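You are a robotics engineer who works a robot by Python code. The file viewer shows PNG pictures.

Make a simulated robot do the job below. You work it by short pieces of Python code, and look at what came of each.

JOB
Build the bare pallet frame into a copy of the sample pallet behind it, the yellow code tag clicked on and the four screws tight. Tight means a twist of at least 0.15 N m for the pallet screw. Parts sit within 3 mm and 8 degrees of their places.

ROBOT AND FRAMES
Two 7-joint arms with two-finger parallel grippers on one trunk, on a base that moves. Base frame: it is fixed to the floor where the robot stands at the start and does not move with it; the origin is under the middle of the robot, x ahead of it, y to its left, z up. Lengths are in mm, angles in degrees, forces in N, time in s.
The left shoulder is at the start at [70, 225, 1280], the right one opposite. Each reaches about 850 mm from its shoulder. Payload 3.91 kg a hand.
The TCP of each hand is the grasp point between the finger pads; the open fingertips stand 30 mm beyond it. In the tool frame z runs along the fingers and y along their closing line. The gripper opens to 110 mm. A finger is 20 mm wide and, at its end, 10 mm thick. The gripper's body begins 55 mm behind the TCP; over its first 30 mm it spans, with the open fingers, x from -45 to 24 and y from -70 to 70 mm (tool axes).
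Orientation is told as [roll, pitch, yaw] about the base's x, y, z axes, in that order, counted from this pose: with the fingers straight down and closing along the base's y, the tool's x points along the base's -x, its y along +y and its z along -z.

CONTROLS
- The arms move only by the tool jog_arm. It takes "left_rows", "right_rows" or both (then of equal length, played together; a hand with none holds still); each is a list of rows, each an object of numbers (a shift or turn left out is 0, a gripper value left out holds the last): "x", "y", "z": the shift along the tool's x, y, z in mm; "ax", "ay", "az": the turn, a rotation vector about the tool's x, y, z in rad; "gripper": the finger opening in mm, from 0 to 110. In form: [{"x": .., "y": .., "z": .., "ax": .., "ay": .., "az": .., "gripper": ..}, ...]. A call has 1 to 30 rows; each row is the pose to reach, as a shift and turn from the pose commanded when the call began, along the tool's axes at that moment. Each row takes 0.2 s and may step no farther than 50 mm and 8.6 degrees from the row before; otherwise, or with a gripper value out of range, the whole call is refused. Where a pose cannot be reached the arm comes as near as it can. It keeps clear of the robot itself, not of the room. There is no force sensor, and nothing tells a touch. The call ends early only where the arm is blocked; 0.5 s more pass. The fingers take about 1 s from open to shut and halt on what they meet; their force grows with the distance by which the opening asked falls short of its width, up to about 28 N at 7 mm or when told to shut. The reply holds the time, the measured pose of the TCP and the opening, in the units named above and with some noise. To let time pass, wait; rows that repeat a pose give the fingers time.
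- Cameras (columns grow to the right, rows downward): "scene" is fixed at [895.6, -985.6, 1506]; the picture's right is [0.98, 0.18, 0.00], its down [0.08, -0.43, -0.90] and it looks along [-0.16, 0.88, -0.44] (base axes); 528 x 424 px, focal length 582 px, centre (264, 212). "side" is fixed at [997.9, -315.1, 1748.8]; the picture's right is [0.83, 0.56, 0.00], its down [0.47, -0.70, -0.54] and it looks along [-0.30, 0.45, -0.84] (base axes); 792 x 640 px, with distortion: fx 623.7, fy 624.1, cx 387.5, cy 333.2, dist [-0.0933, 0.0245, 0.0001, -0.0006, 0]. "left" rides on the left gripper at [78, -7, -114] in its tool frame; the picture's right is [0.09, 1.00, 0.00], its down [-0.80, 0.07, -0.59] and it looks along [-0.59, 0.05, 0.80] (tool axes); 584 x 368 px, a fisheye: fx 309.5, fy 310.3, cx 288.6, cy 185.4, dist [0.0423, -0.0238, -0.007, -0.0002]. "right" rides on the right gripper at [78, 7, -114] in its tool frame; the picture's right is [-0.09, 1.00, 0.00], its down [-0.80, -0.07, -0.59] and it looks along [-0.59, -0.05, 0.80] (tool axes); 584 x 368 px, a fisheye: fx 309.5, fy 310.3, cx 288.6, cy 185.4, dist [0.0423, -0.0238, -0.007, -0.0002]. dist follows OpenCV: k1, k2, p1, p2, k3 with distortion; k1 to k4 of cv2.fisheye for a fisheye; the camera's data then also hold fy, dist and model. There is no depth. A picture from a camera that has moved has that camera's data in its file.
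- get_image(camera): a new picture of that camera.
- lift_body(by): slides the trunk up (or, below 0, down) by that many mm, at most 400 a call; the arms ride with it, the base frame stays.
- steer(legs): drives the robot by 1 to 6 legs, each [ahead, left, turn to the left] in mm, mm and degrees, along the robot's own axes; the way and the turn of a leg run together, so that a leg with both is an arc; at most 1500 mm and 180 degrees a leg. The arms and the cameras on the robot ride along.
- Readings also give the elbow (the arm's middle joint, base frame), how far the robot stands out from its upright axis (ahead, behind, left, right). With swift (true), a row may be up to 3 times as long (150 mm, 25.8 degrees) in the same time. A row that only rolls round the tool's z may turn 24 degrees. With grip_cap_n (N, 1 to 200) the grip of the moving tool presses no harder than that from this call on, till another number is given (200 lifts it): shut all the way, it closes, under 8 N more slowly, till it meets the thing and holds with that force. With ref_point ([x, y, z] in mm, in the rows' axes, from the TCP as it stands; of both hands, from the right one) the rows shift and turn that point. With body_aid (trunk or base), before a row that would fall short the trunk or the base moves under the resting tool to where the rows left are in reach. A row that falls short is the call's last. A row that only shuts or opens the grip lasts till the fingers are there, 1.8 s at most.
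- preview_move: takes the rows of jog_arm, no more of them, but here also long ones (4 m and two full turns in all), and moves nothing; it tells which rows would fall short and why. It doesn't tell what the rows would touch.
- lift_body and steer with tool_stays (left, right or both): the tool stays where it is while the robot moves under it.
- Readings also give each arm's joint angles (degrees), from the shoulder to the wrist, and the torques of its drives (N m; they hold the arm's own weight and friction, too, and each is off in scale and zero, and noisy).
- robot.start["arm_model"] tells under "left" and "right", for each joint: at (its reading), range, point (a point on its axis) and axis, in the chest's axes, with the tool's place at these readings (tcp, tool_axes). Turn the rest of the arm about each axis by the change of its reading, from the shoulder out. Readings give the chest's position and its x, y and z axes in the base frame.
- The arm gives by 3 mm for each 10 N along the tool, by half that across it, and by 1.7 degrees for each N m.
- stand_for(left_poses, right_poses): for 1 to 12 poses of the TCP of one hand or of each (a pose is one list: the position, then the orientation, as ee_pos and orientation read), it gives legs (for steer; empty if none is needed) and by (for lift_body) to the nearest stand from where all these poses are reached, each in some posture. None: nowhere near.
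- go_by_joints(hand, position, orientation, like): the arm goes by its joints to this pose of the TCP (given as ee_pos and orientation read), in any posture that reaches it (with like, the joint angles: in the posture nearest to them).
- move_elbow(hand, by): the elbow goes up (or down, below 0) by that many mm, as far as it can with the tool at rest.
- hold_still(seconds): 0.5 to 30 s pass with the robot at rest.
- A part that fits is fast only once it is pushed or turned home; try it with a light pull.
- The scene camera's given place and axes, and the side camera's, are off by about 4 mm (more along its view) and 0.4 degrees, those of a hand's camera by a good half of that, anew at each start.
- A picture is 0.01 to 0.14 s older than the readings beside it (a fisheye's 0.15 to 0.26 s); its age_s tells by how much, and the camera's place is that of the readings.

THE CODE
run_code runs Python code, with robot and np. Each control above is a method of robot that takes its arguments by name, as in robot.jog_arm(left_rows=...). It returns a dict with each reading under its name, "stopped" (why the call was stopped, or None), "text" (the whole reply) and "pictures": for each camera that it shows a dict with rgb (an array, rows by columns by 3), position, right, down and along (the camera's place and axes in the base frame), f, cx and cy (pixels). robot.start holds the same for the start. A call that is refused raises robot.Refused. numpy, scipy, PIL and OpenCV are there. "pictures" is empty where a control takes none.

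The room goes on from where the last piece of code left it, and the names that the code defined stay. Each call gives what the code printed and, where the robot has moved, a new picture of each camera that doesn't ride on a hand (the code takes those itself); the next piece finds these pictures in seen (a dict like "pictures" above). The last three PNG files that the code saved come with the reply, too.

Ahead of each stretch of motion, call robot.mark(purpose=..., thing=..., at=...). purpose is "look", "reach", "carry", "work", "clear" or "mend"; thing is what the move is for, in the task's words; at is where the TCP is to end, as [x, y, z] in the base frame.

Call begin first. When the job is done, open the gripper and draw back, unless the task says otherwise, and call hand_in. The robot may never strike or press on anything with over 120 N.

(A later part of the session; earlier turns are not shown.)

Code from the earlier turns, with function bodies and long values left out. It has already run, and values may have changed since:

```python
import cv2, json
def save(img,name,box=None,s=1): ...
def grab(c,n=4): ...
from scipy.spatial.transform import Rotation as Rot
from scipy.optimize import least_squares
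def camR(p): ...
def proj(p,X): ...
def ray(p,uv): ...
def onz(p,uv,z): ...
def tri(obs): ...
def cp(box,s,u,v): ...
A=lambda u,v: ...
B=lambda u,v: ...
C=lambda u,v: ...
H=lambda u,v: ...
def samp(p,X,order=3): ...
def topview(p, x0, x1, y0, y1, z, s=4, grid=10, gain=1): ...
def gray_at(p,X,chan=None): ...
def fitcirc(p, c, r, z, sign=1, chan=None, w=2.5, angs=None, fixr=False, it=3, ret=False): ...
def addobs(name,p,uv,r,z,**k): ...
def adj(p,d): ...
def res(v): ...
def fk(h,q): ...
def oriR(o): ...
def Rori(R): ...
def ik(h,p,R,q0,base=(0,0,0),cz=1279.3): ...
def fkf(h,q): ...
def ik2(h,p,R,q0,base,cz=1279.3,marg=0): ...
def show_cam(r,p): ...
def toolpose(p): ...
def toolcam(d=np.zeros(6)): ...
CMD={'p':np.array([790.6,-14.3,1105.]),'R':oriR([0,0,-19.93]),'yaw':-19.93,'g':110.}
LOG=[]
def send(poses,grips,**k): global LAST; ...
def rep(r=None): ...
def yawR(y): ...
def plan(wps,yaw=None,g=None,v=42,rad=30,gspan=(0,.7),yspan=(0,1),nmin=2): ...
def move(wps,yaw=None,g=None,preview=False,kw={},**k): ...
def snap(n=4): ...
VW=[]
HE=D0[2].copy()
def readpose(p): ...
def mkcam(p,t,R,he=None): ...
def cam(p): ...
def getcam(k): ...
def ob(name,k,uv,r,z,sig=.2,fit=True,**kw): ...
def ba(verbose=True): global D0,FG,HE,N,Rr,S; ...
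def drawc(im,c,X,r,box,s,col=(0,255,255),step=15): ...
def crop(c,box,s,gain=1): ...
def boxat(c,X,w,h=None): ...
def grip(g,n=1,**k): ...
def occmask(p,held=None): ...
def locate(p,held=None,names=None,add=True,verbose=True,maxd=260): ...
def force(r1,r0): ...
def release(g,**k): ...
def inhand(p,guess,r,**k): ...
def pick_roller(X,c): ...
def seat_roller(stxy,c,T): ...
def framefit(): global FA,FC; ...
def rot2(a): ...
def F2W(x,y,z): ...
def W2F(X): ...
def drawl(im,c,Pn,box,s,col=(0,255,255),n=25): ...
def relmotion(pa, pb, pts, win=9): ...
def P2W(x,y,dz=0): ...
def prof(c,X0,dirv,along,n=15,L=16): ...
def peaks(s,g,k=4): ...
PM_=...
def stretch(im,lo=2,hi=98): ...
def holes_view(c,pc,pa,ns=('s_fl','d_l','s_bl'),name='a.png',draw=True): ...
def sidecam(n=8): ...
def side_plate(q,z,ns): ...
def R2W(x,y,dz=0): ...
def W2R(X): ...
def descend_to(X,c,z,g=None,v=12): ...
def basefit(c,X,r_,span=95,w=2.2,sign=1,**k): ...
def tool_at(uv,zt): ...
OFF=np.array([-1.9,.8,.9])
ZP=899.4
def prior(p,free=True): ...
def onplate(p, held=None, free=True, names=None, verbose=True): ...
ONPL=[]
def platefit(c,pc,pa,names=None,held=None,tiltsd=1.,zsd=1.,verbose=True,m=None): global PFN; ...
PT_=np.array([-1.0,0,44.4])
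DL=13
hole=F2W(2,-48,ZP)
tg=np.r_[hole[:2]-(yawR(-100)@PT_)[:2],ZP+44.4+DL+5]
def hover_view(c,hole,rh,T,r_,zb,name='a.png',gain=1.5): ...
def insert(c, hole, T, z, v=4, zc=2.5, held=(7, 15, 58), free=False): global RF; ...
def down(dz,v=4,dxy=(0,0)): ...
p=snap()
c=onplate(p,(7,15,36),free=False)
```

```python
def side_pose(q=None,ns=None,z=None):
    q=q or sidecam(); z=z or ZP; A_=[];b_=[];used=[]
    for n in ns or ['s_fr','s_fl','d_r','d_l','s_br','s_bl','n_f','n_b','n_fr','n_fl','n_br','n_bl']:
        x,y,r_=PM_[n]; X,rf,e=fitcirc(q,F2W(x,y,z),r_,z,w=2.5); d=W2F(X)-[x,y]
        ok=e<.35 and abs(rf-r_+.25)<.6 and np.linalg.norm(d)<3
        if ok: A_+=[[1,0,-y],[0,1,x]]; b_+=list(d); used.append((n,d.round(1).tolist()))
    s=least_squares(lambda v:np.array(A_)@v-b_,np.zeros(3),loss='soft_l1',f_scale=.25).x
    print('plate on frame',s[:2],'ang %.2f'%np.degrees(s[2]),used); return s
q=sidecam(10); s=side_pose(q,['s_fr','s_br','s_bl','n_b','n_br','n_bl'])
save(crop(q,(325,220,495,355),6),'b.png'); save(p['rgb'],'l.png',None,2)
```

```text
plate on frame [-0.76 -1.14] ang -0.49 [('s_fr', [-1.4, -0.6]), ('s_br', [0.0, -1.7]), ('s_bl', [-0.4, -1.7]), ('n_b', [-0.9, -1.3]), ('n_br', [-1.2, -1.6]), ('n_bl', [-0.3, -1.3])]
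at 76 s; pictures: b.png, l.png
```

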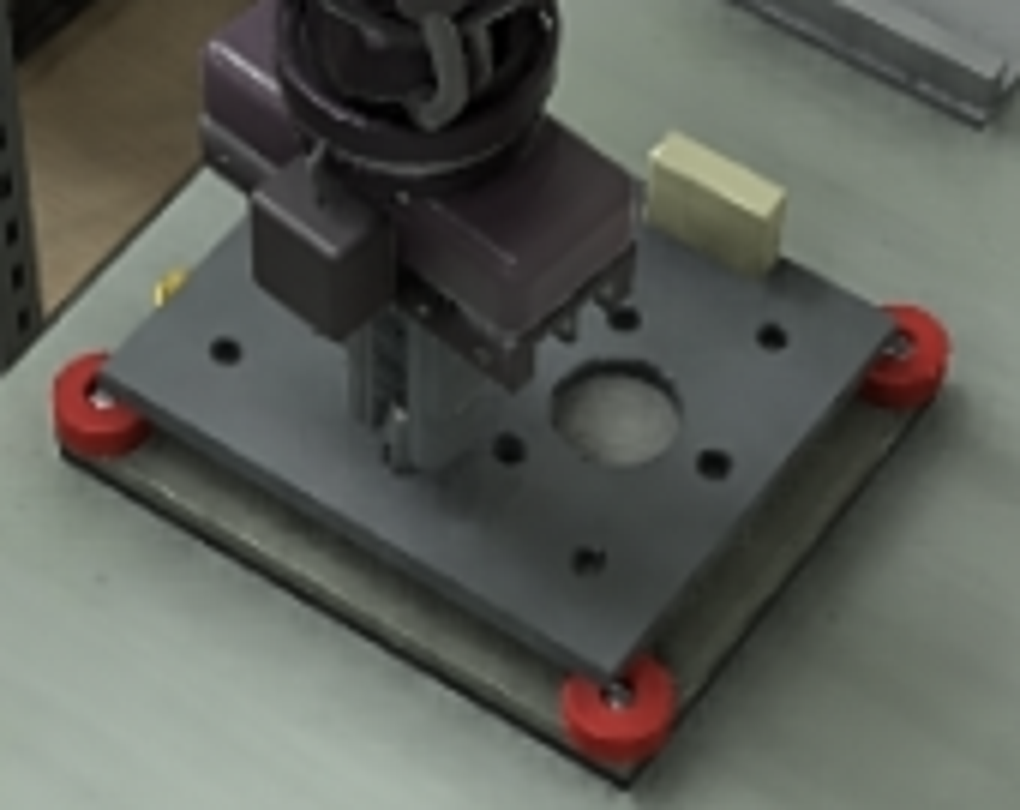

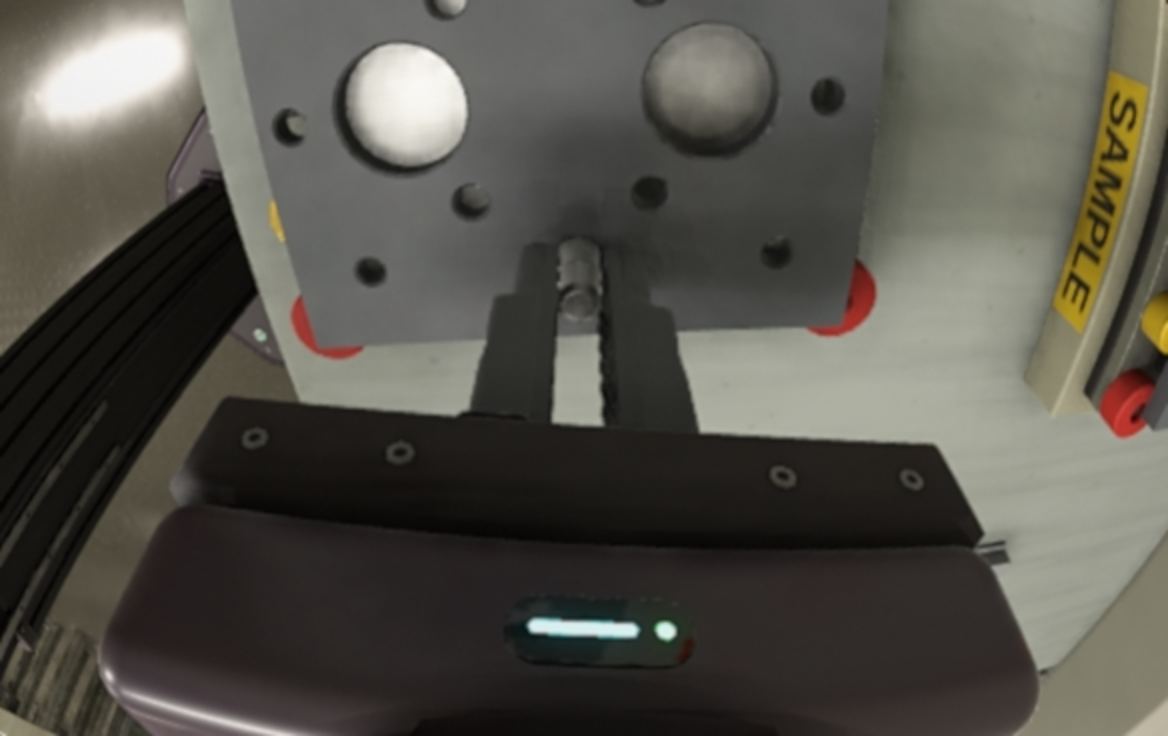

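```python
robot.mark(purpose='mend',thing='dowel pin',at=[657.5,206,940])
q=CMD['p'].copy()
send([(q+d,CMD['R']) for d in ([0,0,3.4],[.7,.7,3.6],[1.3,1.4,3.4],[1.3,1.4,1],[1.3,1.4,-1])],[CMD['g']]*5); rep(); print(force(LAST,RF))
p=snap(); c=onplate(p,(7,15,46),free=False)
s=side_pose(None,['s_fr','s_br','s_bl','n_b','n_br','n_bl'])
```

```text
t 77.1 cmd [658.51 205.24 939.85] -100 meas [657.4, 206.0, 941.4] [-0.1, 0.1, -99.7] w 10.9 
  q [110.1, 90.3, -126.1, 123.3, -76.6, -9.0, 42.2] tau [6.14, -2.16, 7.12, 1.21, 0.01, 0.01, -0.16] chest [226.9, -38.3, 1281.3]
(array([-1.37,  0.42, -1.98]), array([-0.1 , -0.22,  0.  ]))
on plate: tool [657.83 206.23 941.29] F [  2.97 -46.32] [ -0.11   0.11 -99.5 ] -cmd [-0.67  0.99  1.44] shift [-0.25 -0.23 -0.24] dang -0.21 (['s_fr', 's_br', 'B_b', 'n_f', 'n_b', 'n_fr', 'n_br'], 1.8)
plate on frame [-0.54 -0.47] ang -0.14 [('s_fr', [-1.2, -0.4]), ('s_br', [0.4, -0.1]), ('s_bl', [-0.3, -0.8]), ('n_b', [-0.5, -0.8]), ('n_bl', [-0.8, -0.4])]
at 77 s; pictures: scene, side
```

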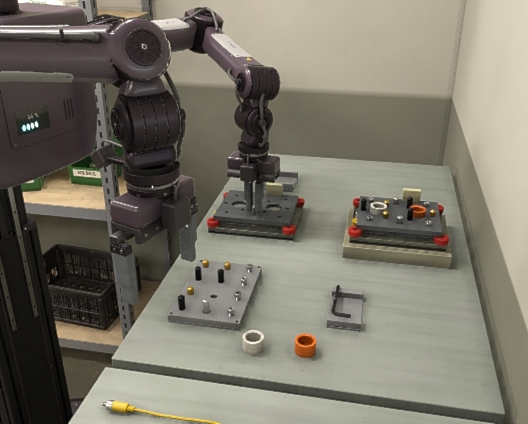

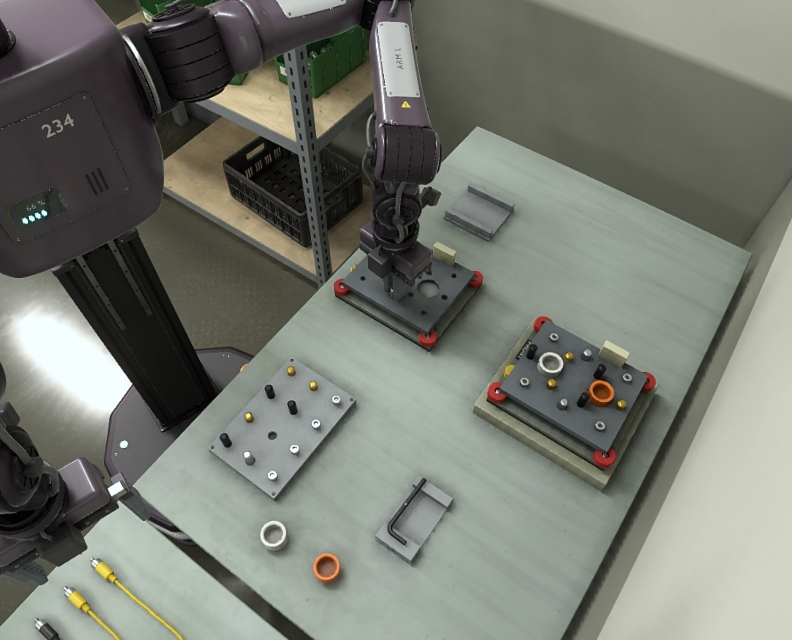

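```python
robot.mark(purpose='work',thing='dowel pin',at=[658,206,933])
down(9.3,dxy=(.3,.3))
p=snap(); c=onplate(p,(7,15,36),free=False); hover_view(c,hole,7.3,PT_,6,c['t'][2]-ZP)
s=side_pose(None,['s_fr','s_br','s_bl','n_b','n_br','n_bl'])
```

```text
t 77.9 cmd [658.81 205.54 930.55] -100 meas [656.5, 206.0, 934.4] [-0.1, 0.1, -99.8] w 10.9 
  q [109.0, 89.7, -126.7, 122.5, -74.9, -9.4, 41.6] tau [5.09, -2.76, 5.71, 0.49, 0.28, -0.1, -0.12] chest [224.6, -39.8, 1280.2]
F (array([ 0.89, -0.81, -9.09]), array([0.13, 0.05, 0.04]))
on plate: tool [657.73 206.42 933.54] F [  2.87 -46.13] [ -0.08   0.1  -99.62] -cmd [-1.07  0.88  3.  ] shift [-0.68 -0.51  0.28] dang -0.17 (['s_fr', 's_br', 'B_b', 'n_f', 'n_b', 'n_fr', 'n_br'], 4.0)
plate on frame [-0.33 -0.37] ang -0.22 [('s_fr', [-0.7, -0.1]), ('s_bl', [-0.2, -0.6]), ('n_b', [-0.4, -0.6]), ('n_br', [0.1, -0.5])]
at 78 s; pictures: scene, side, a.png
```

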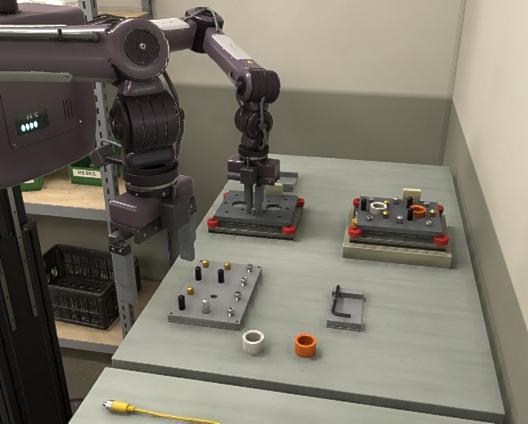

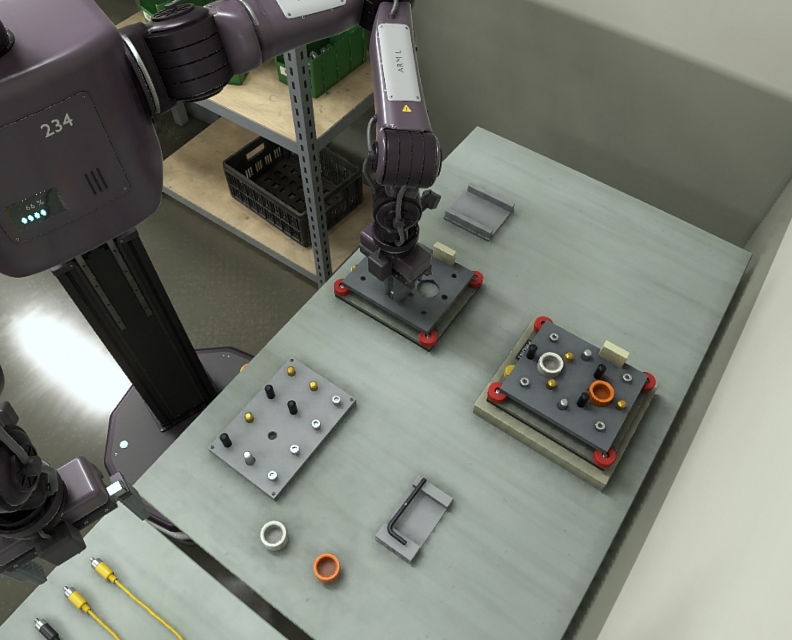

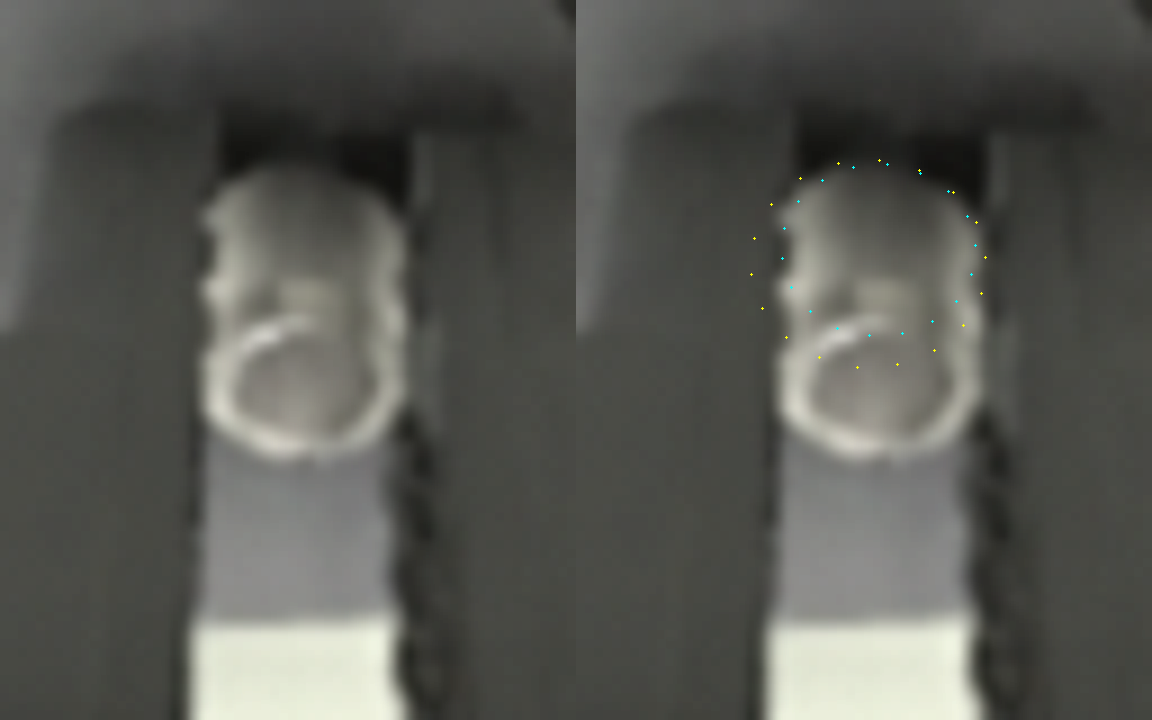

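```python
ONPL.append((F2W(2,-48,ZP),7,16))
RACK={(-46,-75):'black',(-46,-25):'brass',(-46,25):'black',(-46,75):'brass',(0,-75):'dowel',(0,-25):'hole7',(0,25):'black',(0,75):'brass',(46,-75):'screw',(46,-25):'screw',(46,25):'screw',(46,75):'screw',
      (-61,-93):'c',(-61,93):'c',(61,-93):'c',(61,93):'c'}
HGT={'black':26,'brass':12,'dowel':25.5,'screw':13.5}
def onrack(p,held=None,free=True,skip=(),verbose=True):
    c=prior(p,free); m=occmask(p,held); v=np.zeros(3); t0,Rp=p['pose']
    for it in range(2):
        c=mkcam(p,t0+v,Rp); got=[]
        for xy,kind in RACK.items():
            if xy in skip: continue
            X=R2W(*xy); az=np.degrees(np.arctan2(*(X-c['position'])[[1,0]])); el=np.degrees(np.arctan2(np.linalg.norm((X-c['position'])[:2]),c['position'][2]-X[2])); sign=1; sg=.4; kw={}
            if el>48: continue
            if kind in('black','brass','dowel'):
                if el<14: continue
                r_=7.5 if kind=='dowel' else 6.3; aa=az+180+np.arange(-90,91,6.)
            elif kind=='screw': X=X+[0,0,13.5]; r_=6.5; sign=-1; aa=np.arange(0,360,7.5); sg=.6
            else: r_={'c':2.7,'hole7':7.3,'hole5':5.6,'hole4':4.8}[kind]; aa=np.arange(0,360,7.5)
            a=np.radians(aa); u=proj(c,X+np.stack([np.cos(a),np.sin(a),0*a],1)*(r_+1))
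            ok=(u.min(1)>1)&(u[:,0]<582)&(u[:,1]<366); ok[ok]=m[u[ok,1].astype(int),u[ok,0].astype(int)]==0
            if ok.mean()<.9: continue
            Xf,rf,e=fitcirc(c,X,r_,X[2],sign=sign,w=2.2 if it==0 else 1.4,it=4,angs=aa[ok])
            if e<.3 and abs(rf-r_)<.9 and np.linalg.norm(Xf-X)<3.5:
                if kind in('black','brass','dowel'): Xf=fitcirc(c,Xf,r_,X[2],w=1.2,angs=aa[ok],fixr=True)[0]
                got.append((xy,X,proj(c,Xf)[0],sg,rf))
        if not got: break
        s=least_squares(lambda v:np.r_[np.concatenate([(proj(mkcam(p,t0+v,Rp),g[1])[0]-g[2])/g[3] for g in got]),v/[1.2,1.2,.45]],v,loss='soft_l1'); v=s.x
    p['pose']=(t0+v,Rp); c=cam(p)
    if verbose: print('on rack: tool',c['t'],'R',W2R(c['t']),Rori(c['R']),'-cmd',c['t']-p['cmd']['p'],'corr',v,[(g[0],(W2R(onz(c,g[2],g[1][2])[0])-g[0]).round(1).tolist(),round(float(g[4]),1)) for g in got])
    return c
def leave(g,relax=2.0):
    q=CMD['p']+[0,0,relax]; send([(q,CMD['R'])]*2,[CMD['g'],g])
robot.mark(purpose='clear',thing='dowel pin',at=[658,206,965])
leave(20)
tgt=R2W(0,-75,44)
wp=[CMD['p']+[0,0,32],tgt-OFF+[0,0,44],tgt-OFF+[0,0,20]]
robot.mark(purpose='reach',thing='second dowel pin',at=tgt.tolist())
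move(wp,yaw=-100,g=26,rad=16,v=44,gspan=(.25,.8)); rep()
p=snap(); c=onrack(p); save(p['rgb'],'l.png',None,2)
RACK[(0,-25)]='dowel'; onrack(VW[32]); onrack(VW[33],(7,15,45),skip=[(0,-25)]); RACK[(0,-25)]='hole7'
s=side_pose(None,['s_fr','s_fl','d_l','s_br','s_bl','n_f','n_b','n_fr','n_fl','n_br','n_bl'])
```

```text
t 82.4 cmd [ 640.61 -150.71  938.7 ] -100 meas [639.0, -150.2, 939.8] [0.0, 0.2, -99.9] w 25.7 
  q [98.3, 16.8, -113.4, 100.7, -68.1, 3.8, 93.1] tau [16.86, 0.7, 8.32, -0.7, 0.05, -0.04, -0.14] chest [226.3, -42.2, 1277.8]
on rack: tool [ 638.61 -152.15  939.97] R [ -0.05 -77.24] [ -0.03   0.18 -99.88] -cmd [-2.   -1.44  1.27] corr [-0.01 -1.68 -0.03] [((-46, -75), [-0.1, -0.1], 6.3), ((-46, -25), [0.2, -0.0], 6.5), ((0, -75), [0.1, 0.1], 7.7), ((0, -25), [-0.1, 0.1], 7.1), ((46, -75), [-0.1, -0.1], 6.5), ((46, -25), [0.0, -0.1], 6.4), ((-61, -93), [-0.1, 0.0], 2.7), ((61, -93), [0.1, 0.0], 2.8)]
on rack: tool [639.29 -99.96 940.59] R [ -0.6  -25.06] [  0.11   0.07 -99.74] -cmd [-2.2  -0.04  1.49] corr [-0.03 -1.14  0.84] [((-46, -25), [0.1, 0.1], 6.3), ((-46, 25), [0.1, -0.1], 6.3), ((0, -75), [-0.1, 0.0], 7.6), ((0, -25), [0.0, 0.2], 7.6), ((46, -25), [-0.1, -0.1], 6.5), ((46, 25), [-0.1, -0.2], 6.5)]
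on rack: tool [641.19 -98.79 920.18] R [  1.28 -23.84] [ -0.05   0.16 -99.86] -cmd [-0.92  0.58  1.38] corr [0.54 0.62 0.21] [((-46, -25), [0.0, 0.1], 6.4), ((-46, 25), [0.1, 0.0], 6.4), ((46, -25), [-0.2, -0.1], 6.5), ((46, 25), [0.0, -0.2], 6.4)]
plate on frame [-0.4  -0.24] ang -0.34 [('s_fr', [-0.8, 0.3]), ('s_fl', [-0.3, 0.1]), ('d_l', [0.0, -0.5]), ('s_br', [-0.6, -0.3]), ('s_bl', [-0.0, -0.7]), ('n_f', [-0.8, 0.1]), ('n_b', [-0.3, -0.7]), ('n_fr', [-0.8, 0.2]), ('n_fl', [-0.1, -0.4]), ('n_br', [-0.5, -0.4]), ('n_bl', [-0.2, -0.4])]
at 82 s; pictures: scene, side, l.png
```

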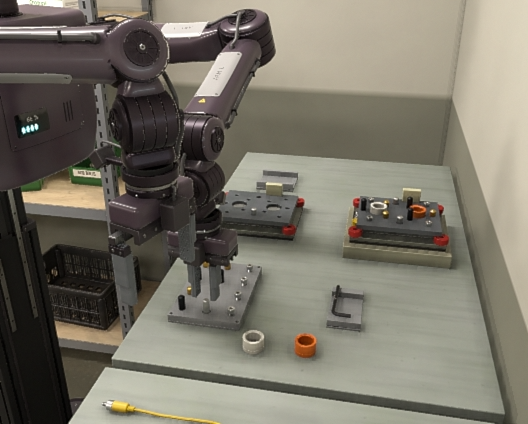

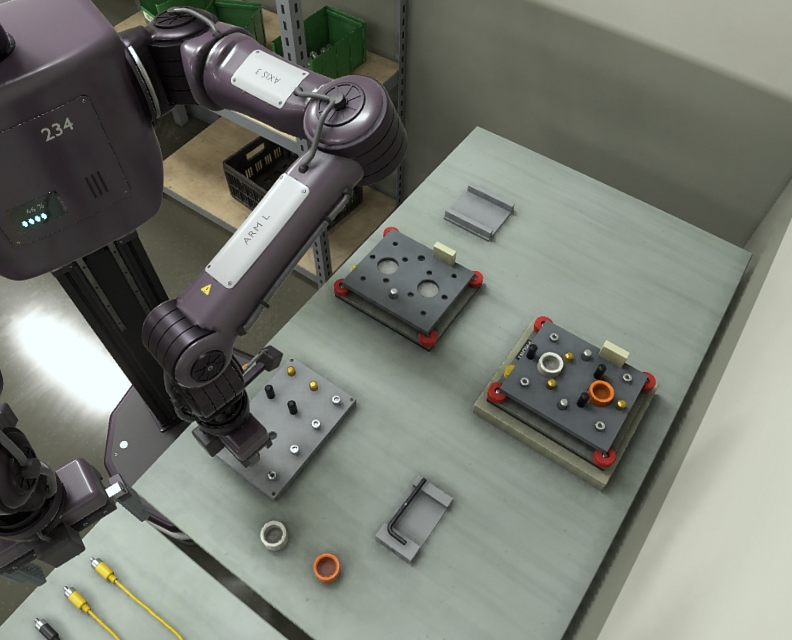

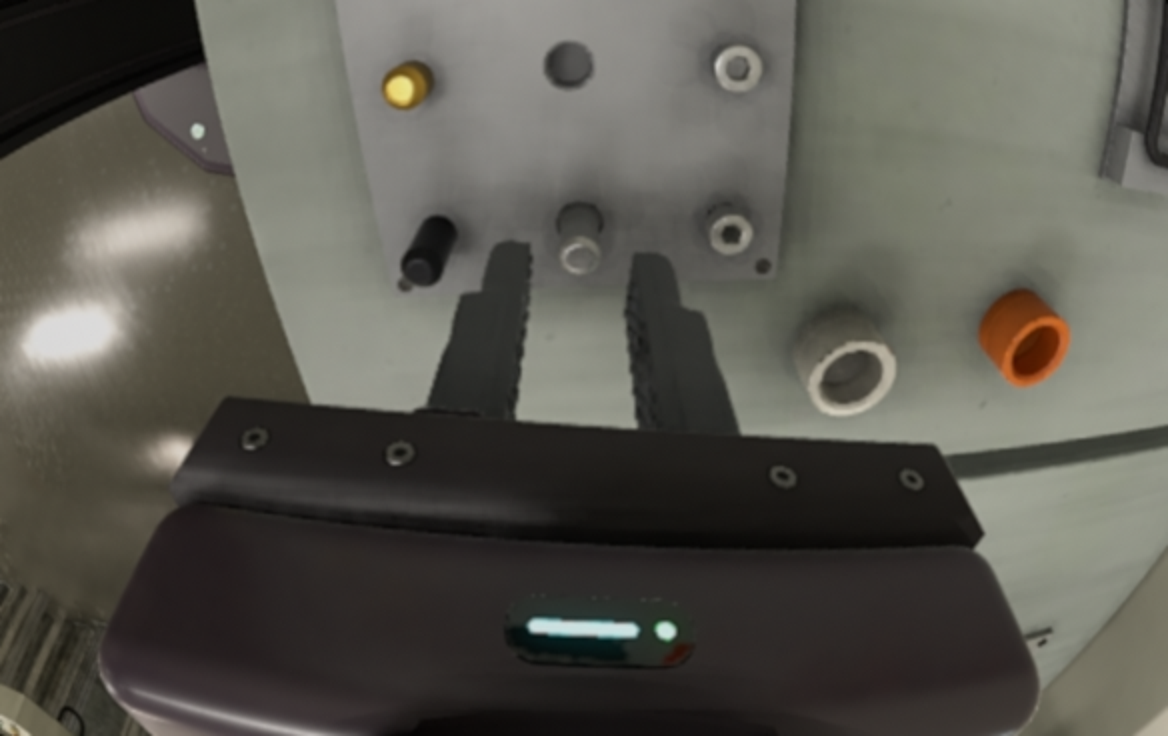

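```python
def pick_rack(xy,c,z,g,h,held):
    X=R2W(*xy)-yawR(CMD['yaw'])@np.array([0,-.5,0]); descend_to(X,c,z); grip(g); rep()
    p=snap(); cc=onrack(p,held,skip=[xy]); T=cc['R'].T@(R2W(*xy)-cc['t']); print('foot in tool',T)
    return p,cc,T
p,c,PT_=pick_rack((0,-75),c,919.6,3,25.5,(7,15,45)); RACK[(0,-75)]='hole7'
def topview_hand(p,T,h,r_,name='b.png',gain=1.5,extra=None):
    tc=toolcam(HE); tc['rgb']=p['rgb']; b=np.array([258,100,322,175]); im=crop(tc,b,10,gain); im0=im.copy()
    def dc(z,rr,col):
        a=np.radians(np.arange(0,360,20))
        for u in (proj(tc,np.stack([T[0]+rr*np.cos(a),T[1]+rr*np.sin(a),0*a+z],1))-b[:2])*10: cv2.circle(im,(int(u[0]),int(u[1])),1,col,-1)
    dc(T[2]-h,r_,(0,255,255)); dc(T[2],6,(255,255,0))
    if extra: dc(*extra,(255,0,255))
    save(np.hstack([im0,im]),name)
topview_hand(p,PT_,25.5,3.8)
```

```text
t 83.9 cmd [ 641.21 -148.55  918.33] -100 meas [638.8, -149.7, 920.0] [-0.1, 0.3, -99.9] w 10.8 
  q [96.0, 16.5, -114.8, 99.3, -66.5, 1.9, 92.0] tau [16.64, 0.2, 8.2, -0.63, 0.09, -0.13, -0.09] chest [226.3, -42.2, 1277.8]
on rack: tool [ 639.84 -148.7   919.73] R [  1.11 -73.76] [ -0.06   0.3  -99.86] -cmd [-1.36 -0.14  1.39] corr [ 0.53 -0.28  0.31] [((-46, -75), [-0.1, -0.1], 6.2), ((-46, -25), [0.2, -0.1], 6.5), ((0, -25), [-0.0, 0.2], 7.1), ((46, -75), [-0.1, -0.1], 6.5), ((46, -25), [0.0, -0.2], 6.4), ((61, -93), [-0.1, 0.1], 2.8)]
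foot in tool [-1.61 -0.86 44.12]
at 84 s; pictures: scene, side, b.png
```

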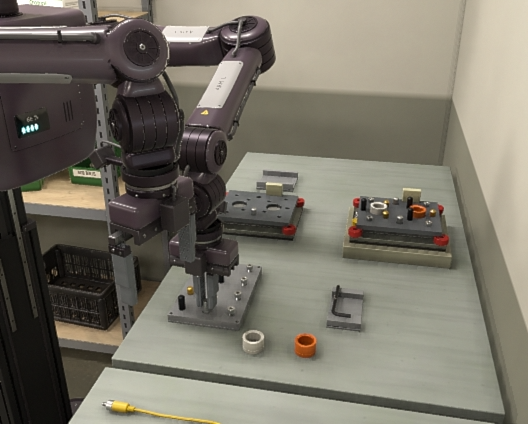

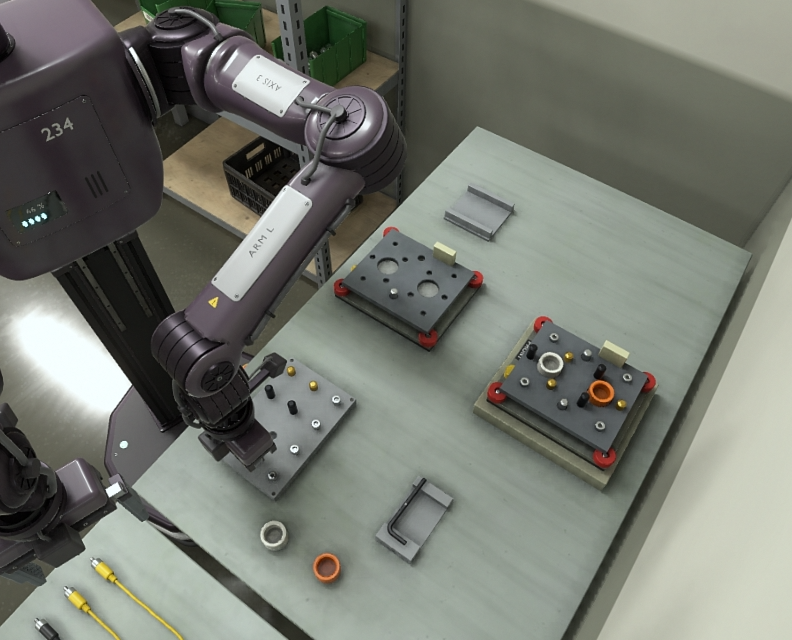

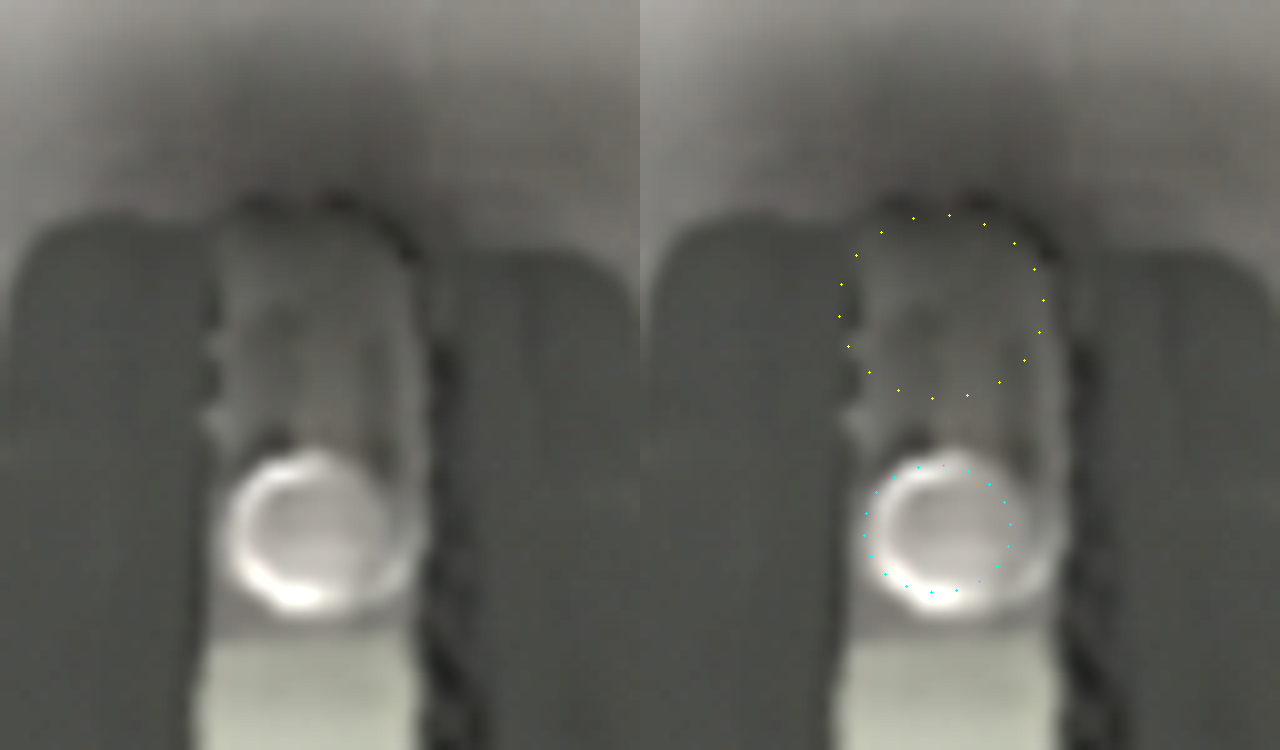

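```python
def settle(t=.5):
    global LAST
    r=robot.hold_still(seconds=t); LAST=r; LOG.append((dict(CMD),{a:b for a,b in r.items() if a not in('pictures','text')})); return r
PT_=np.array([-1.6,-.2,44.1]); DL=12
hole=F2W(-6,48,ZP); tg=np.r_[hole[:2]-(yawR(-100)@PT_)[:2],ZP+44.1+DL+5]; OFF=np.array([-1.5,.6,1.0])
robot.mark(purpose='carry',thing='second dowel pin',at=[tg[0],tg[1],933])
move([CMD['p']+[0,0,16],np.r_[CMD['p'][:2],982],np.r_[(tg-OFF)[:2],982],tg-OFF],rad=14,v=44); rep()
p=snap(4); print(p['age_s']); c=onplate(p,(7,15,58))
settle(); rep(); p=snap(6); c=onplate(p,(7,15,58)); save(p['rgb'],'l.png',None,2)
hover_view(c,hole,7.2,PT_,6,44.1+DL-2)
```

```text
t 87.6 cmd [652.83 301.55 959.5 ] -100 meas [647.1, 185.8, 980.7] [-0.1, 0.2, -99.9] w 10.8 
  q [113.8, 89.3, -121.5, 128.7, -83.9, -4.8, 49.1] tau [6.49, -3.06, 7.56, 0.98, 0.09, -0.12, -0.12] chest [226.9, -39.2, 1281.0]
0.182
on plate: tool [649.95 243.76 971.37] F [-5.72 -8.97] [ -0.1    0.22 -99.58] -cmd [ -2.88 -57.79  11.87] shift [-0.59  0.39 -0.43] dang -0.32 (['s_fr', 'B_b', 'n_fl', 'n_bl'], 9.1)
t 88.1 cmd [652.83 301.55 959.5 ] -100 meas [647.0, 186.1, 980.6] [-0.1, 0.2, -99.9] w 10.8 
  q [113.8, 89.4, -121.5, 128.7, -83.9, -4.8, 49.1] tau [7.06, -3.01, 7.45, 0.49, 0.08, -0.05, -0.1] chest [226.8, -39.1, 1281.0]
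on plate: tool [649.05 242.65 971.36] F [ -6.6 -10.1] [ -0.1    0.21 -99.74] -cmd [ -3.78 -58.9   11.86] shift [ 0.23  1.65 -0.47] dang -0.16 (['n_fl', 'n_bl'], 10.2)
at 88 s; pictures: scene, side, l.png, a.png
```

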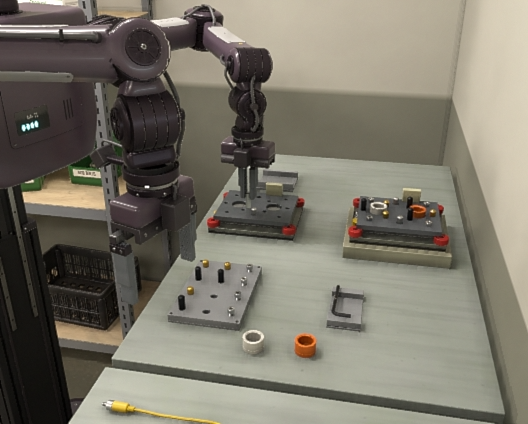

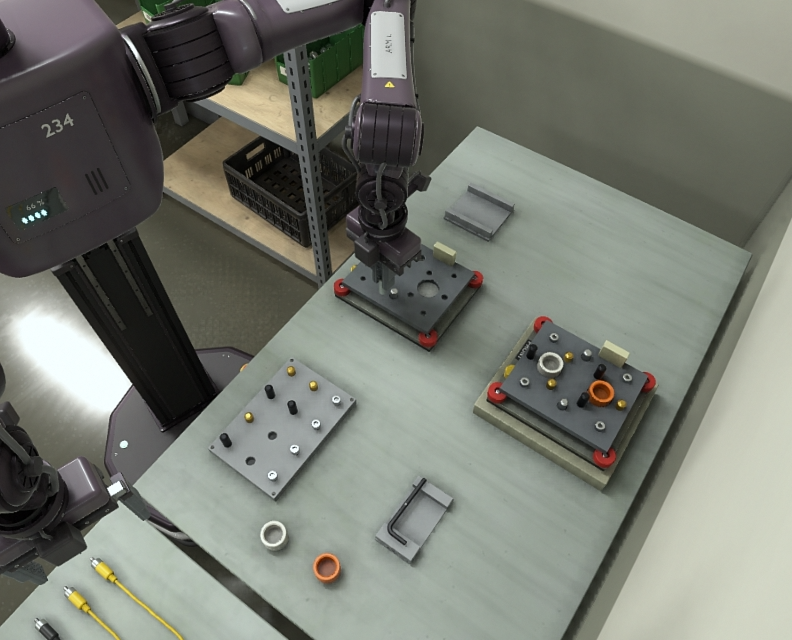

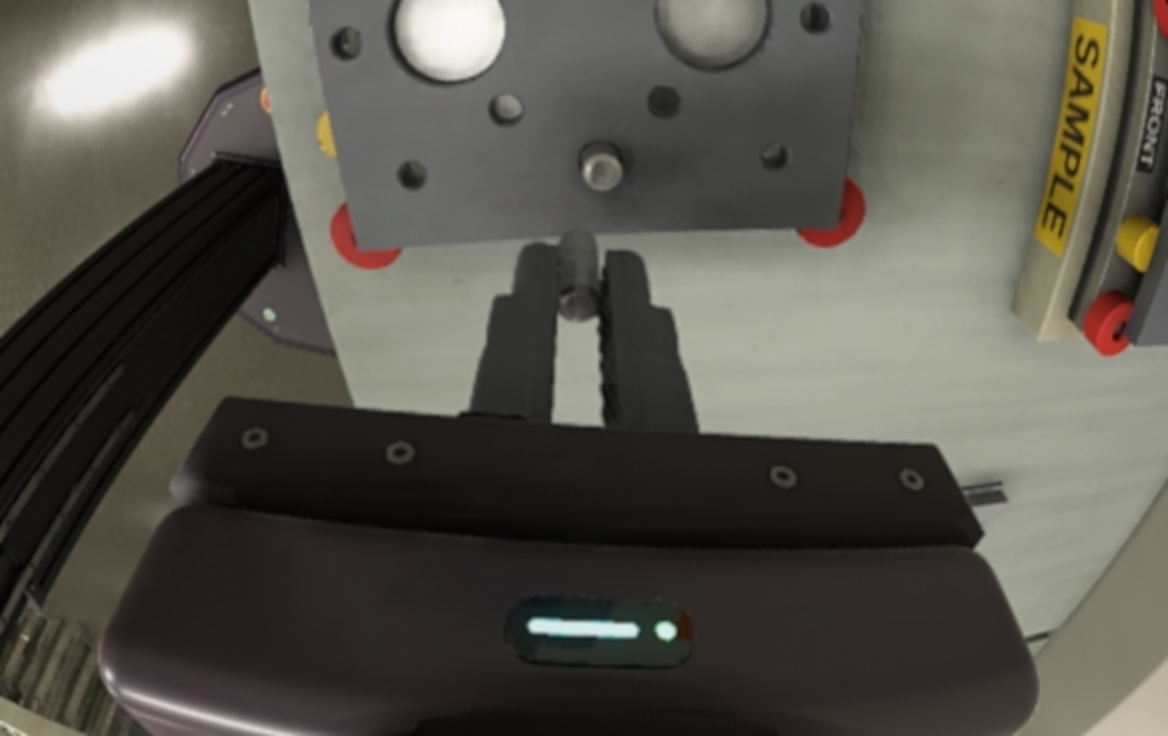

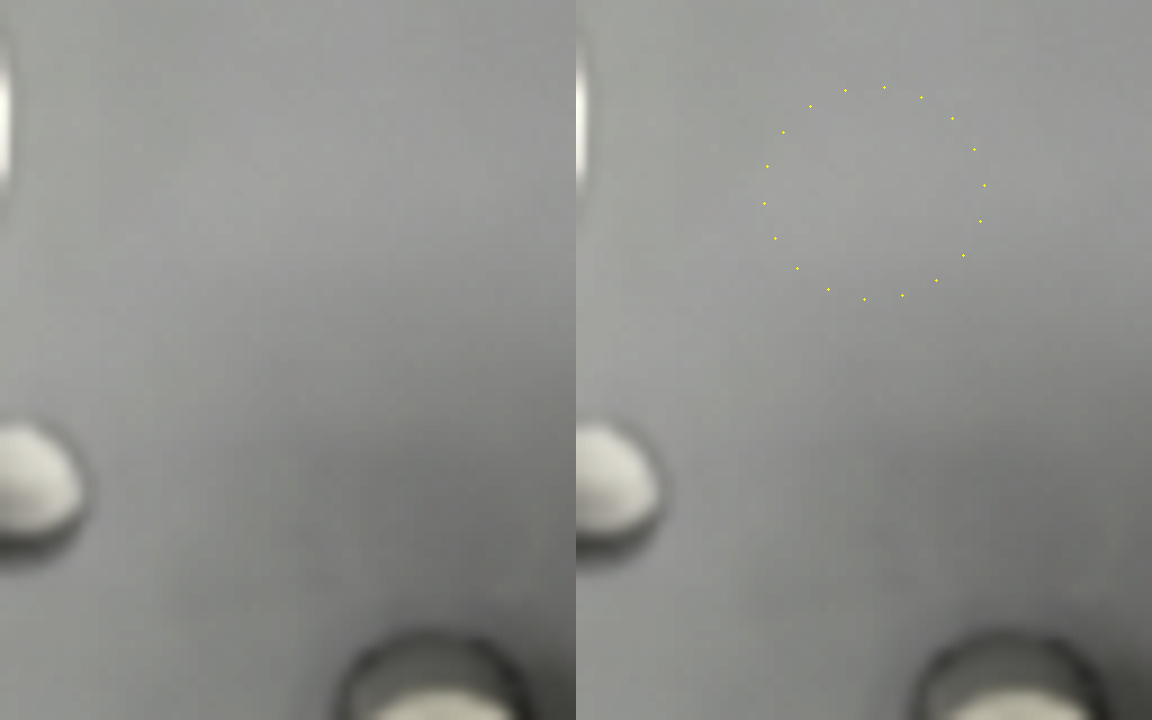

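```python
print({k:v for k,v in LOG[-2][1].items() if 'right' not in k}); print(LAST['text'])
q0=np.array(LAST['left_joint angles']); base=(220.1,-39,-20)
for cz in (1280,1330,1360,1390):
    print(cz)
    for t in [(651,301,982,-100),(594,205,990,-100),(580,254,995,-100),(594,302,990,-100),(720,300,995,-100),(595,-150,905,-100),(595,-150,985,-100),(738,-216,900,-100),(826,-210,900,-100),(826,-210,960,-100),(880,-70,905,-100)]:
        q,e=ik2('left',t[:3],oriR([0,0,t[3]]),q0,base,cz); print('  ',t,q.round(0),round(e,1))
```

```text
{'stopped': None, 'time_s': 87.6, 'left_ee_pos': [647.1, 185.8, 980.7], 'left_orientation': [-0.1, 0.2, -99.9], 'left_width': 10.8, 'left_joint angles': [113.8, 89.3, -121.5, 128.7, -83.9, -4.8, 49.1], 'left_joint torques': [6.49, -3.06, 7.56, 0.98, 0.09, -0.12, -0.12], 'left_elbow': [487.8, 423.7, 1280.4], 'left hand out of reach, approached as far as the arm can': 'row 11 (row 11: joint 5 at its end (1 is at the shoulder); short by 45.0 mm and 0.0 degrees)', "left joints allow a turn about the tool's z of": [220.0, -120.0], 'trunk travel left (down, up)': [-774.0, 166.0], 'robot x, y, heading': [220.1, -39.0, -20.0], 'stands out': [554.0, 265.0, 594.0, 448.0], 'chest position': [226.9, -39.2, 1281.0], 'chest axes': [[0.9402, -0.3405, -0.0036], [0.3405, 0.9403, -0.001], [0.0037, -0.0003, 1.0]]}
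time_s: 88.1
left_ee_pos: [647.0, 186.1, 980.6]
left_orientation: [-0.1, 0.2, -99.9]
left_width: 10.8
left_joint angles: [113.8, 89.4, -121.5, 128.7, -83.9, -4.8, 49.1]
left_joint torques: [7.06, -3.01, 7.45, 0.49, 0.08, -0.05, -0.1]
left_elbow: [487.8, 423.7, 1280.4]
right_ee_pos: [640.3, -359.3, 1107.5]
right_orientation: [-0.1, 0.1, -20.0]
right_width: 110.3
right_joint angles: [116.7, 33.4, -109.8, 95.8, -83.3, 21.4, 149.9]
right_joint torques: [16.98, -0.27, 8.82, -2.88, -0.05, -0.06, -0.2]
right_elbow: [383.3, -494.1, 1390.8]
trunk travel left (down, up): [-776.0, 164.0]
robot x, y, heading: [220.1, -39.0, -20.0]
stands out: [554.0, 265.0, 594.0, 448.0]
chest position: [226.8, -39.1, 1281.0]
chest axes: [[0.9402, -0.3405, -0.0035], [0.3405, 0.9403, -0.0011], [0.0037, -0.0002, 1.0]]
1280
   (651, 301, 982, -100) [ 90. 106. -97. 119. -84.  -3.  23.] 0.0
   (594, 205, 990, -100) [ 81. 100. -89. 139. -84.  -5.  48.] 0.2
   (580, 254, 995, -100) [ 82. 112. -89. 138. -83.  -3.  36.] 0.0
   (594, 302, 990, -100) [ 84. 116. -92. 130. -83.  -3.  24.] 0.1
   (720, 300, 995, -100) [ 61.  94. -67. 105. -84.   0.  21.] 0.2
   (595, -150, 905, -100) [  94.   14. -116.  103.  -64.   -2.   98.] 0.0
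   (595, -150, 985, -100) [ 104.   17. -111.  110.  -70.    7.  102.] 0.0
   (738, -216, 900, -100) [  91.    1. -120.   61.  -64.   15.   74.] 0.0
   (826, -210, 900, -100) [  85.  -12. -132.   25.  -65.   34.   57.] 0.1
   (826, -210, 960, -100) [  93.   -8. -127.   35.  -70.   32.   57.] 0.1
   (880, -70, 905, -100) [  90.   13. -126.   45.  -63.   25.   49.] 0.0
1330
   (651, 301, 982, -100) [ 112.  106. -124.  115.  -81.  -11.   20.] 0.0
   (594, 205, 990, -100) [ 109.  100. -126.  134.  -80.  -14.   44.] 0.0
   (580, 254, 995, -100) [ 105.  113. -119.  133.  -83.  -14.   31.] 0.0
   (594, 302, 990, -100) [ 103.  117. -115.  126.  -82.  -13.   20.] 0.3
   (720, 300, 995, -100) [ 112.   93. -125.  102.  -78.   -4.   20.] 0.1
   (595, -150, 905, -100) [  88.   12. -119.   98.  -61.   -6.   94.] 0.0
   (595, -150, 985, -100) [  98.   15. -114.  106.  -67.    1.  100.] 0.0
   (738, -216, 900, -100) [  85.   -2. -122.   55.  -60.   14.   72.] 0.1
   (826, -210, 900, -100) [  77.  -16. -147.   17.  -54.   44.   65.] 0.7
   (826, -210, 960, -100) [  86.  -11. -131.   27.  -66.   33.   57.] 0.1
   (880, -70, 905, -100) [  84.    9. -129.   37.  -59.   26.   48.] 0.1
1360
   (651, 301, 982, -100) [ 109.  104. -128.  113.  -73.  -12.   18.] 0.2
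   (594, 205, 990, -100) [ 105.   97. -131.  131.  -72.  -18.   41.] 0.0
   (580, 254, 995, -100) [ 108.  112. -128.  130.  -78.  -19.   28.] 0.0
   (594, 302, 990, -100) [ 109.  117. -126.  123.  -79.  -17.   16.] 0.2
   (720, 300, 995, -100) [ 109.   91. -128.  101.  -71.   -4.   19.] 0.2
   (595, -150, 905, -100) [  84.   11. -121.   94.  -58.   -7.   92.] 0.0
   (595, -150, 985, -100) [  94.   14. -116.  103.  -64.   -2.   98.] 0.0
   (738, -216, 900, -100) [  81.   -4. -124.   49.  -58.   14.   70.] 0.2
   (826, -210, 900, -100) [  70.  -19. -147.    8.  -54.   44.   61.] 11.6
   (826, -210, 960, -100) [  81.  -15. -137.   20.  -62.   37.   57.] 0.1
   (880, -70, 905, -100) [  79.    5. -132.   29.  -56.   29.   48.] 0.1
1390
   (651, 301, 982, -100) [ 106.  101. -133.  110.  -65.  -12.   18.] 0.0
   (594, 205, 990, -100) [ 102.   94. -135.  127.  -64.  -20.   39.] 0.0
   (580, 254, 995, -100) [ 105.  109. -133.  127.  -70.  -21.   26.] 0.1
   (594, 302, 990, -100) [ 107.  115. -131.  120.  -71.  -18.   15.] 0.0
   (720, 300, 995, -100) [ 105.   88. -132.   99.  -64.   -3.   20.] 0.0
   (595, -150, 905, -100) [  80.   10. -123.   89.  -56.   -9.   90.] 0.0
   (595, -150, 985, -100) [  90.   13. -118.  100.  -62.   -4.   96.] 0.0
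   (738, -216, 900, -100) [  76.   -7. -126.   42.  -56.   15.   68.] 0.0
   (826, -210, 900, -100) [  69.  -17. -147.   11.  -49.   42.   66.] 27.0
   (826, -210, 960, -100) [  77.  -16. -147.   17.  -54.   44.   65.] 0.7
   (880, -70, 905, -100) [  72.   -1. -139.   17.  -52.   37.   49.] 0.2
at 88 s; pictures: none, as the robot has not moved
```

```python
_send=send
class Short(Exception): pass
def send(poses,grips,**k):
    if k.get('preview'): return _send(poses,grips,**k)
    if k.pop('check',True):
        t=_send(poses,grips,preview=True)['text']
        if 'every row is in reach' not in t: raise Short('preview: '+t)
    r=_send(poses,grips,**k)
    bad=[kk for kk in r if 'reach' in kk or 'block' in kk]
    if bad or r['stopped']: raise Short(r['text'])
    return r
robot.mark(purpose='carry',thing='second dowel pin',at=[651,302,933])
r=robot.lift_body(by=45,tool_stays='left'); LAST=r; print(r['text'])
p=snap(2); t,R=readpose(p); print(t,Rori(R))
CMD['p']=(t+np.array([647.05,185.95,980.65]))/2-OFF; print(CMD['p'],Rori(CMD['R']))
```

```text
time_s: 89.5
left_ee_pos: [646.8, 186.3, 980.3]
left_orientation: [-0.1, 0.2, -99.9]
left_width: 10.8
left_joint angles: [110.4, 87.3, -128.1, 125.6, -74.9, -9.7, 46.7]
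left_joint torques: [7.64, -2.17, 7.75, 1.57, -0.01, 0.06, -0.06]
left_elbow: [496.5, 419.6, 1323.6]
right_ee_pos: [640.8, -358.0, 1150.2]
right_orientation: [0.0, 0.1, -20.0]
right_width: 110.3
right_joint angles: [116.9, 33.3, -110.0, 95.8, -83.1, 21.6, 149.9]
right_joint torques: [17.41, -0.86, 9.04, -3.05, -0.14, 0.04, -0.21]
right_elbow: [382.5, -496.7, 1436.5]
trunk travel left (down, up): [-821.0, 119.0]
robot x, y, heading: [220.1, -39.0, -20.0]
stands out: [554.0, 265.0, 594.0, 448.0]
chest position: [227.3, -38.7, 1324.8]
chest axes: [[0.9402, -0.3405, -0.0036], [0.3405, 0.9403, -0.0011], [0.0037, -0.0002, 1.0]]
[647.02 186.71 981.02] [ -0.1    0.23 -99.92]
[648.54 185.73 979.84] [   0.02    0.16 -100.  ]
at 89 s; pictures: scene, side
```

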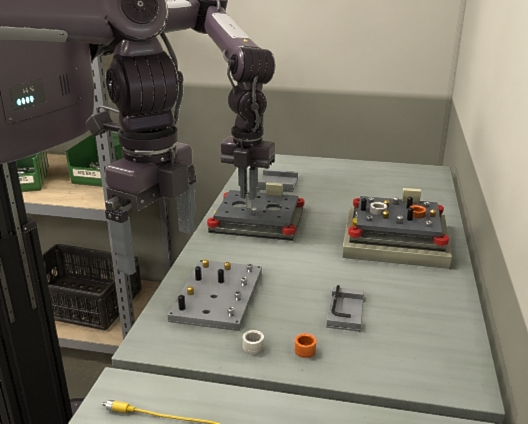

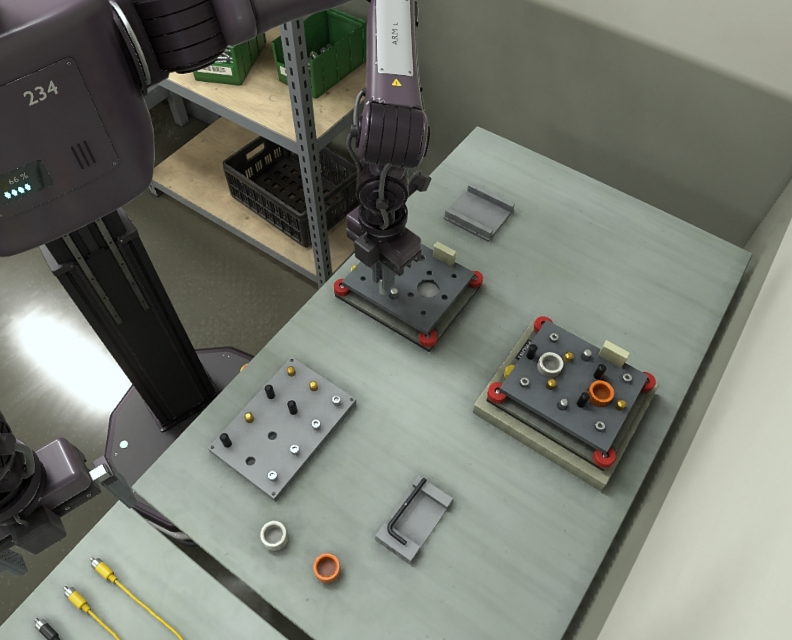

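```python
tg[2]=964
move([np.r_[(tg-OFF)[:2],980],tg-OFF],rad=12,v=36); rep()
p=snap(4); print(p['age_s']); c=onplate(p,(7,15,58))
settle(); rep(); p=snap(6); c=onplate(p,(7,15,58)); save(p['rgb'],'l.png',None,2)
hover_view(c,hole,7.2,PT_,6,44.1+DL-2)
```

```text
t 91.1 cmd [652.83 301.55 963.  ] -100 meas [651.9, 303.5, 964.5] [-0.1, 0.2, -99.9] w 10.8 
  q [95.3, 103.8, -113.8, 115.4, -73.5, -9.3, 20.6] tau [3.89, -0.41, 7.83, 1.34, 0.2, -0.23, -0.12] chest [226.4, -39.7, 1325.5]
0.198
on plate: tool [652.83 304.03 964.59] F [-4.13 51.35] [ -0.09   0.19 -99.83] -cmd [0.01 2.48 1.59] shift [-1.   -1.52 -0.35] dang -0.07 (['s_fl', 'n_f', 'n_b'], 0.9)
t 91.6 cmd [652.83 301.55 963.  ] -100 meas [651.6, 303.7, 964.5] [-0.1, 0.2, -99.9] w 10.8 
  q [95.3, 103.8, -113.8, 115.4, -73.5, -9.3, 20.6] tau [4.58, -1.0, 8.07, 1.09, 0.04, -0.08, -0.1] chest [226.1, -39.5, 1325.5]
on plate: tool [652.57 303.79 964.11] F [-4.38 51.1 ] [ -0.08   0.18 -99.84] -cmd [-0.25  2.24  1.11] shift [-0.85 -1.18  0.15] dang -0.05 (['s_fl', 'n_f', 'n_b'], 0.6)
at 92 s; pictures: scene, side, l.png, a.png
```

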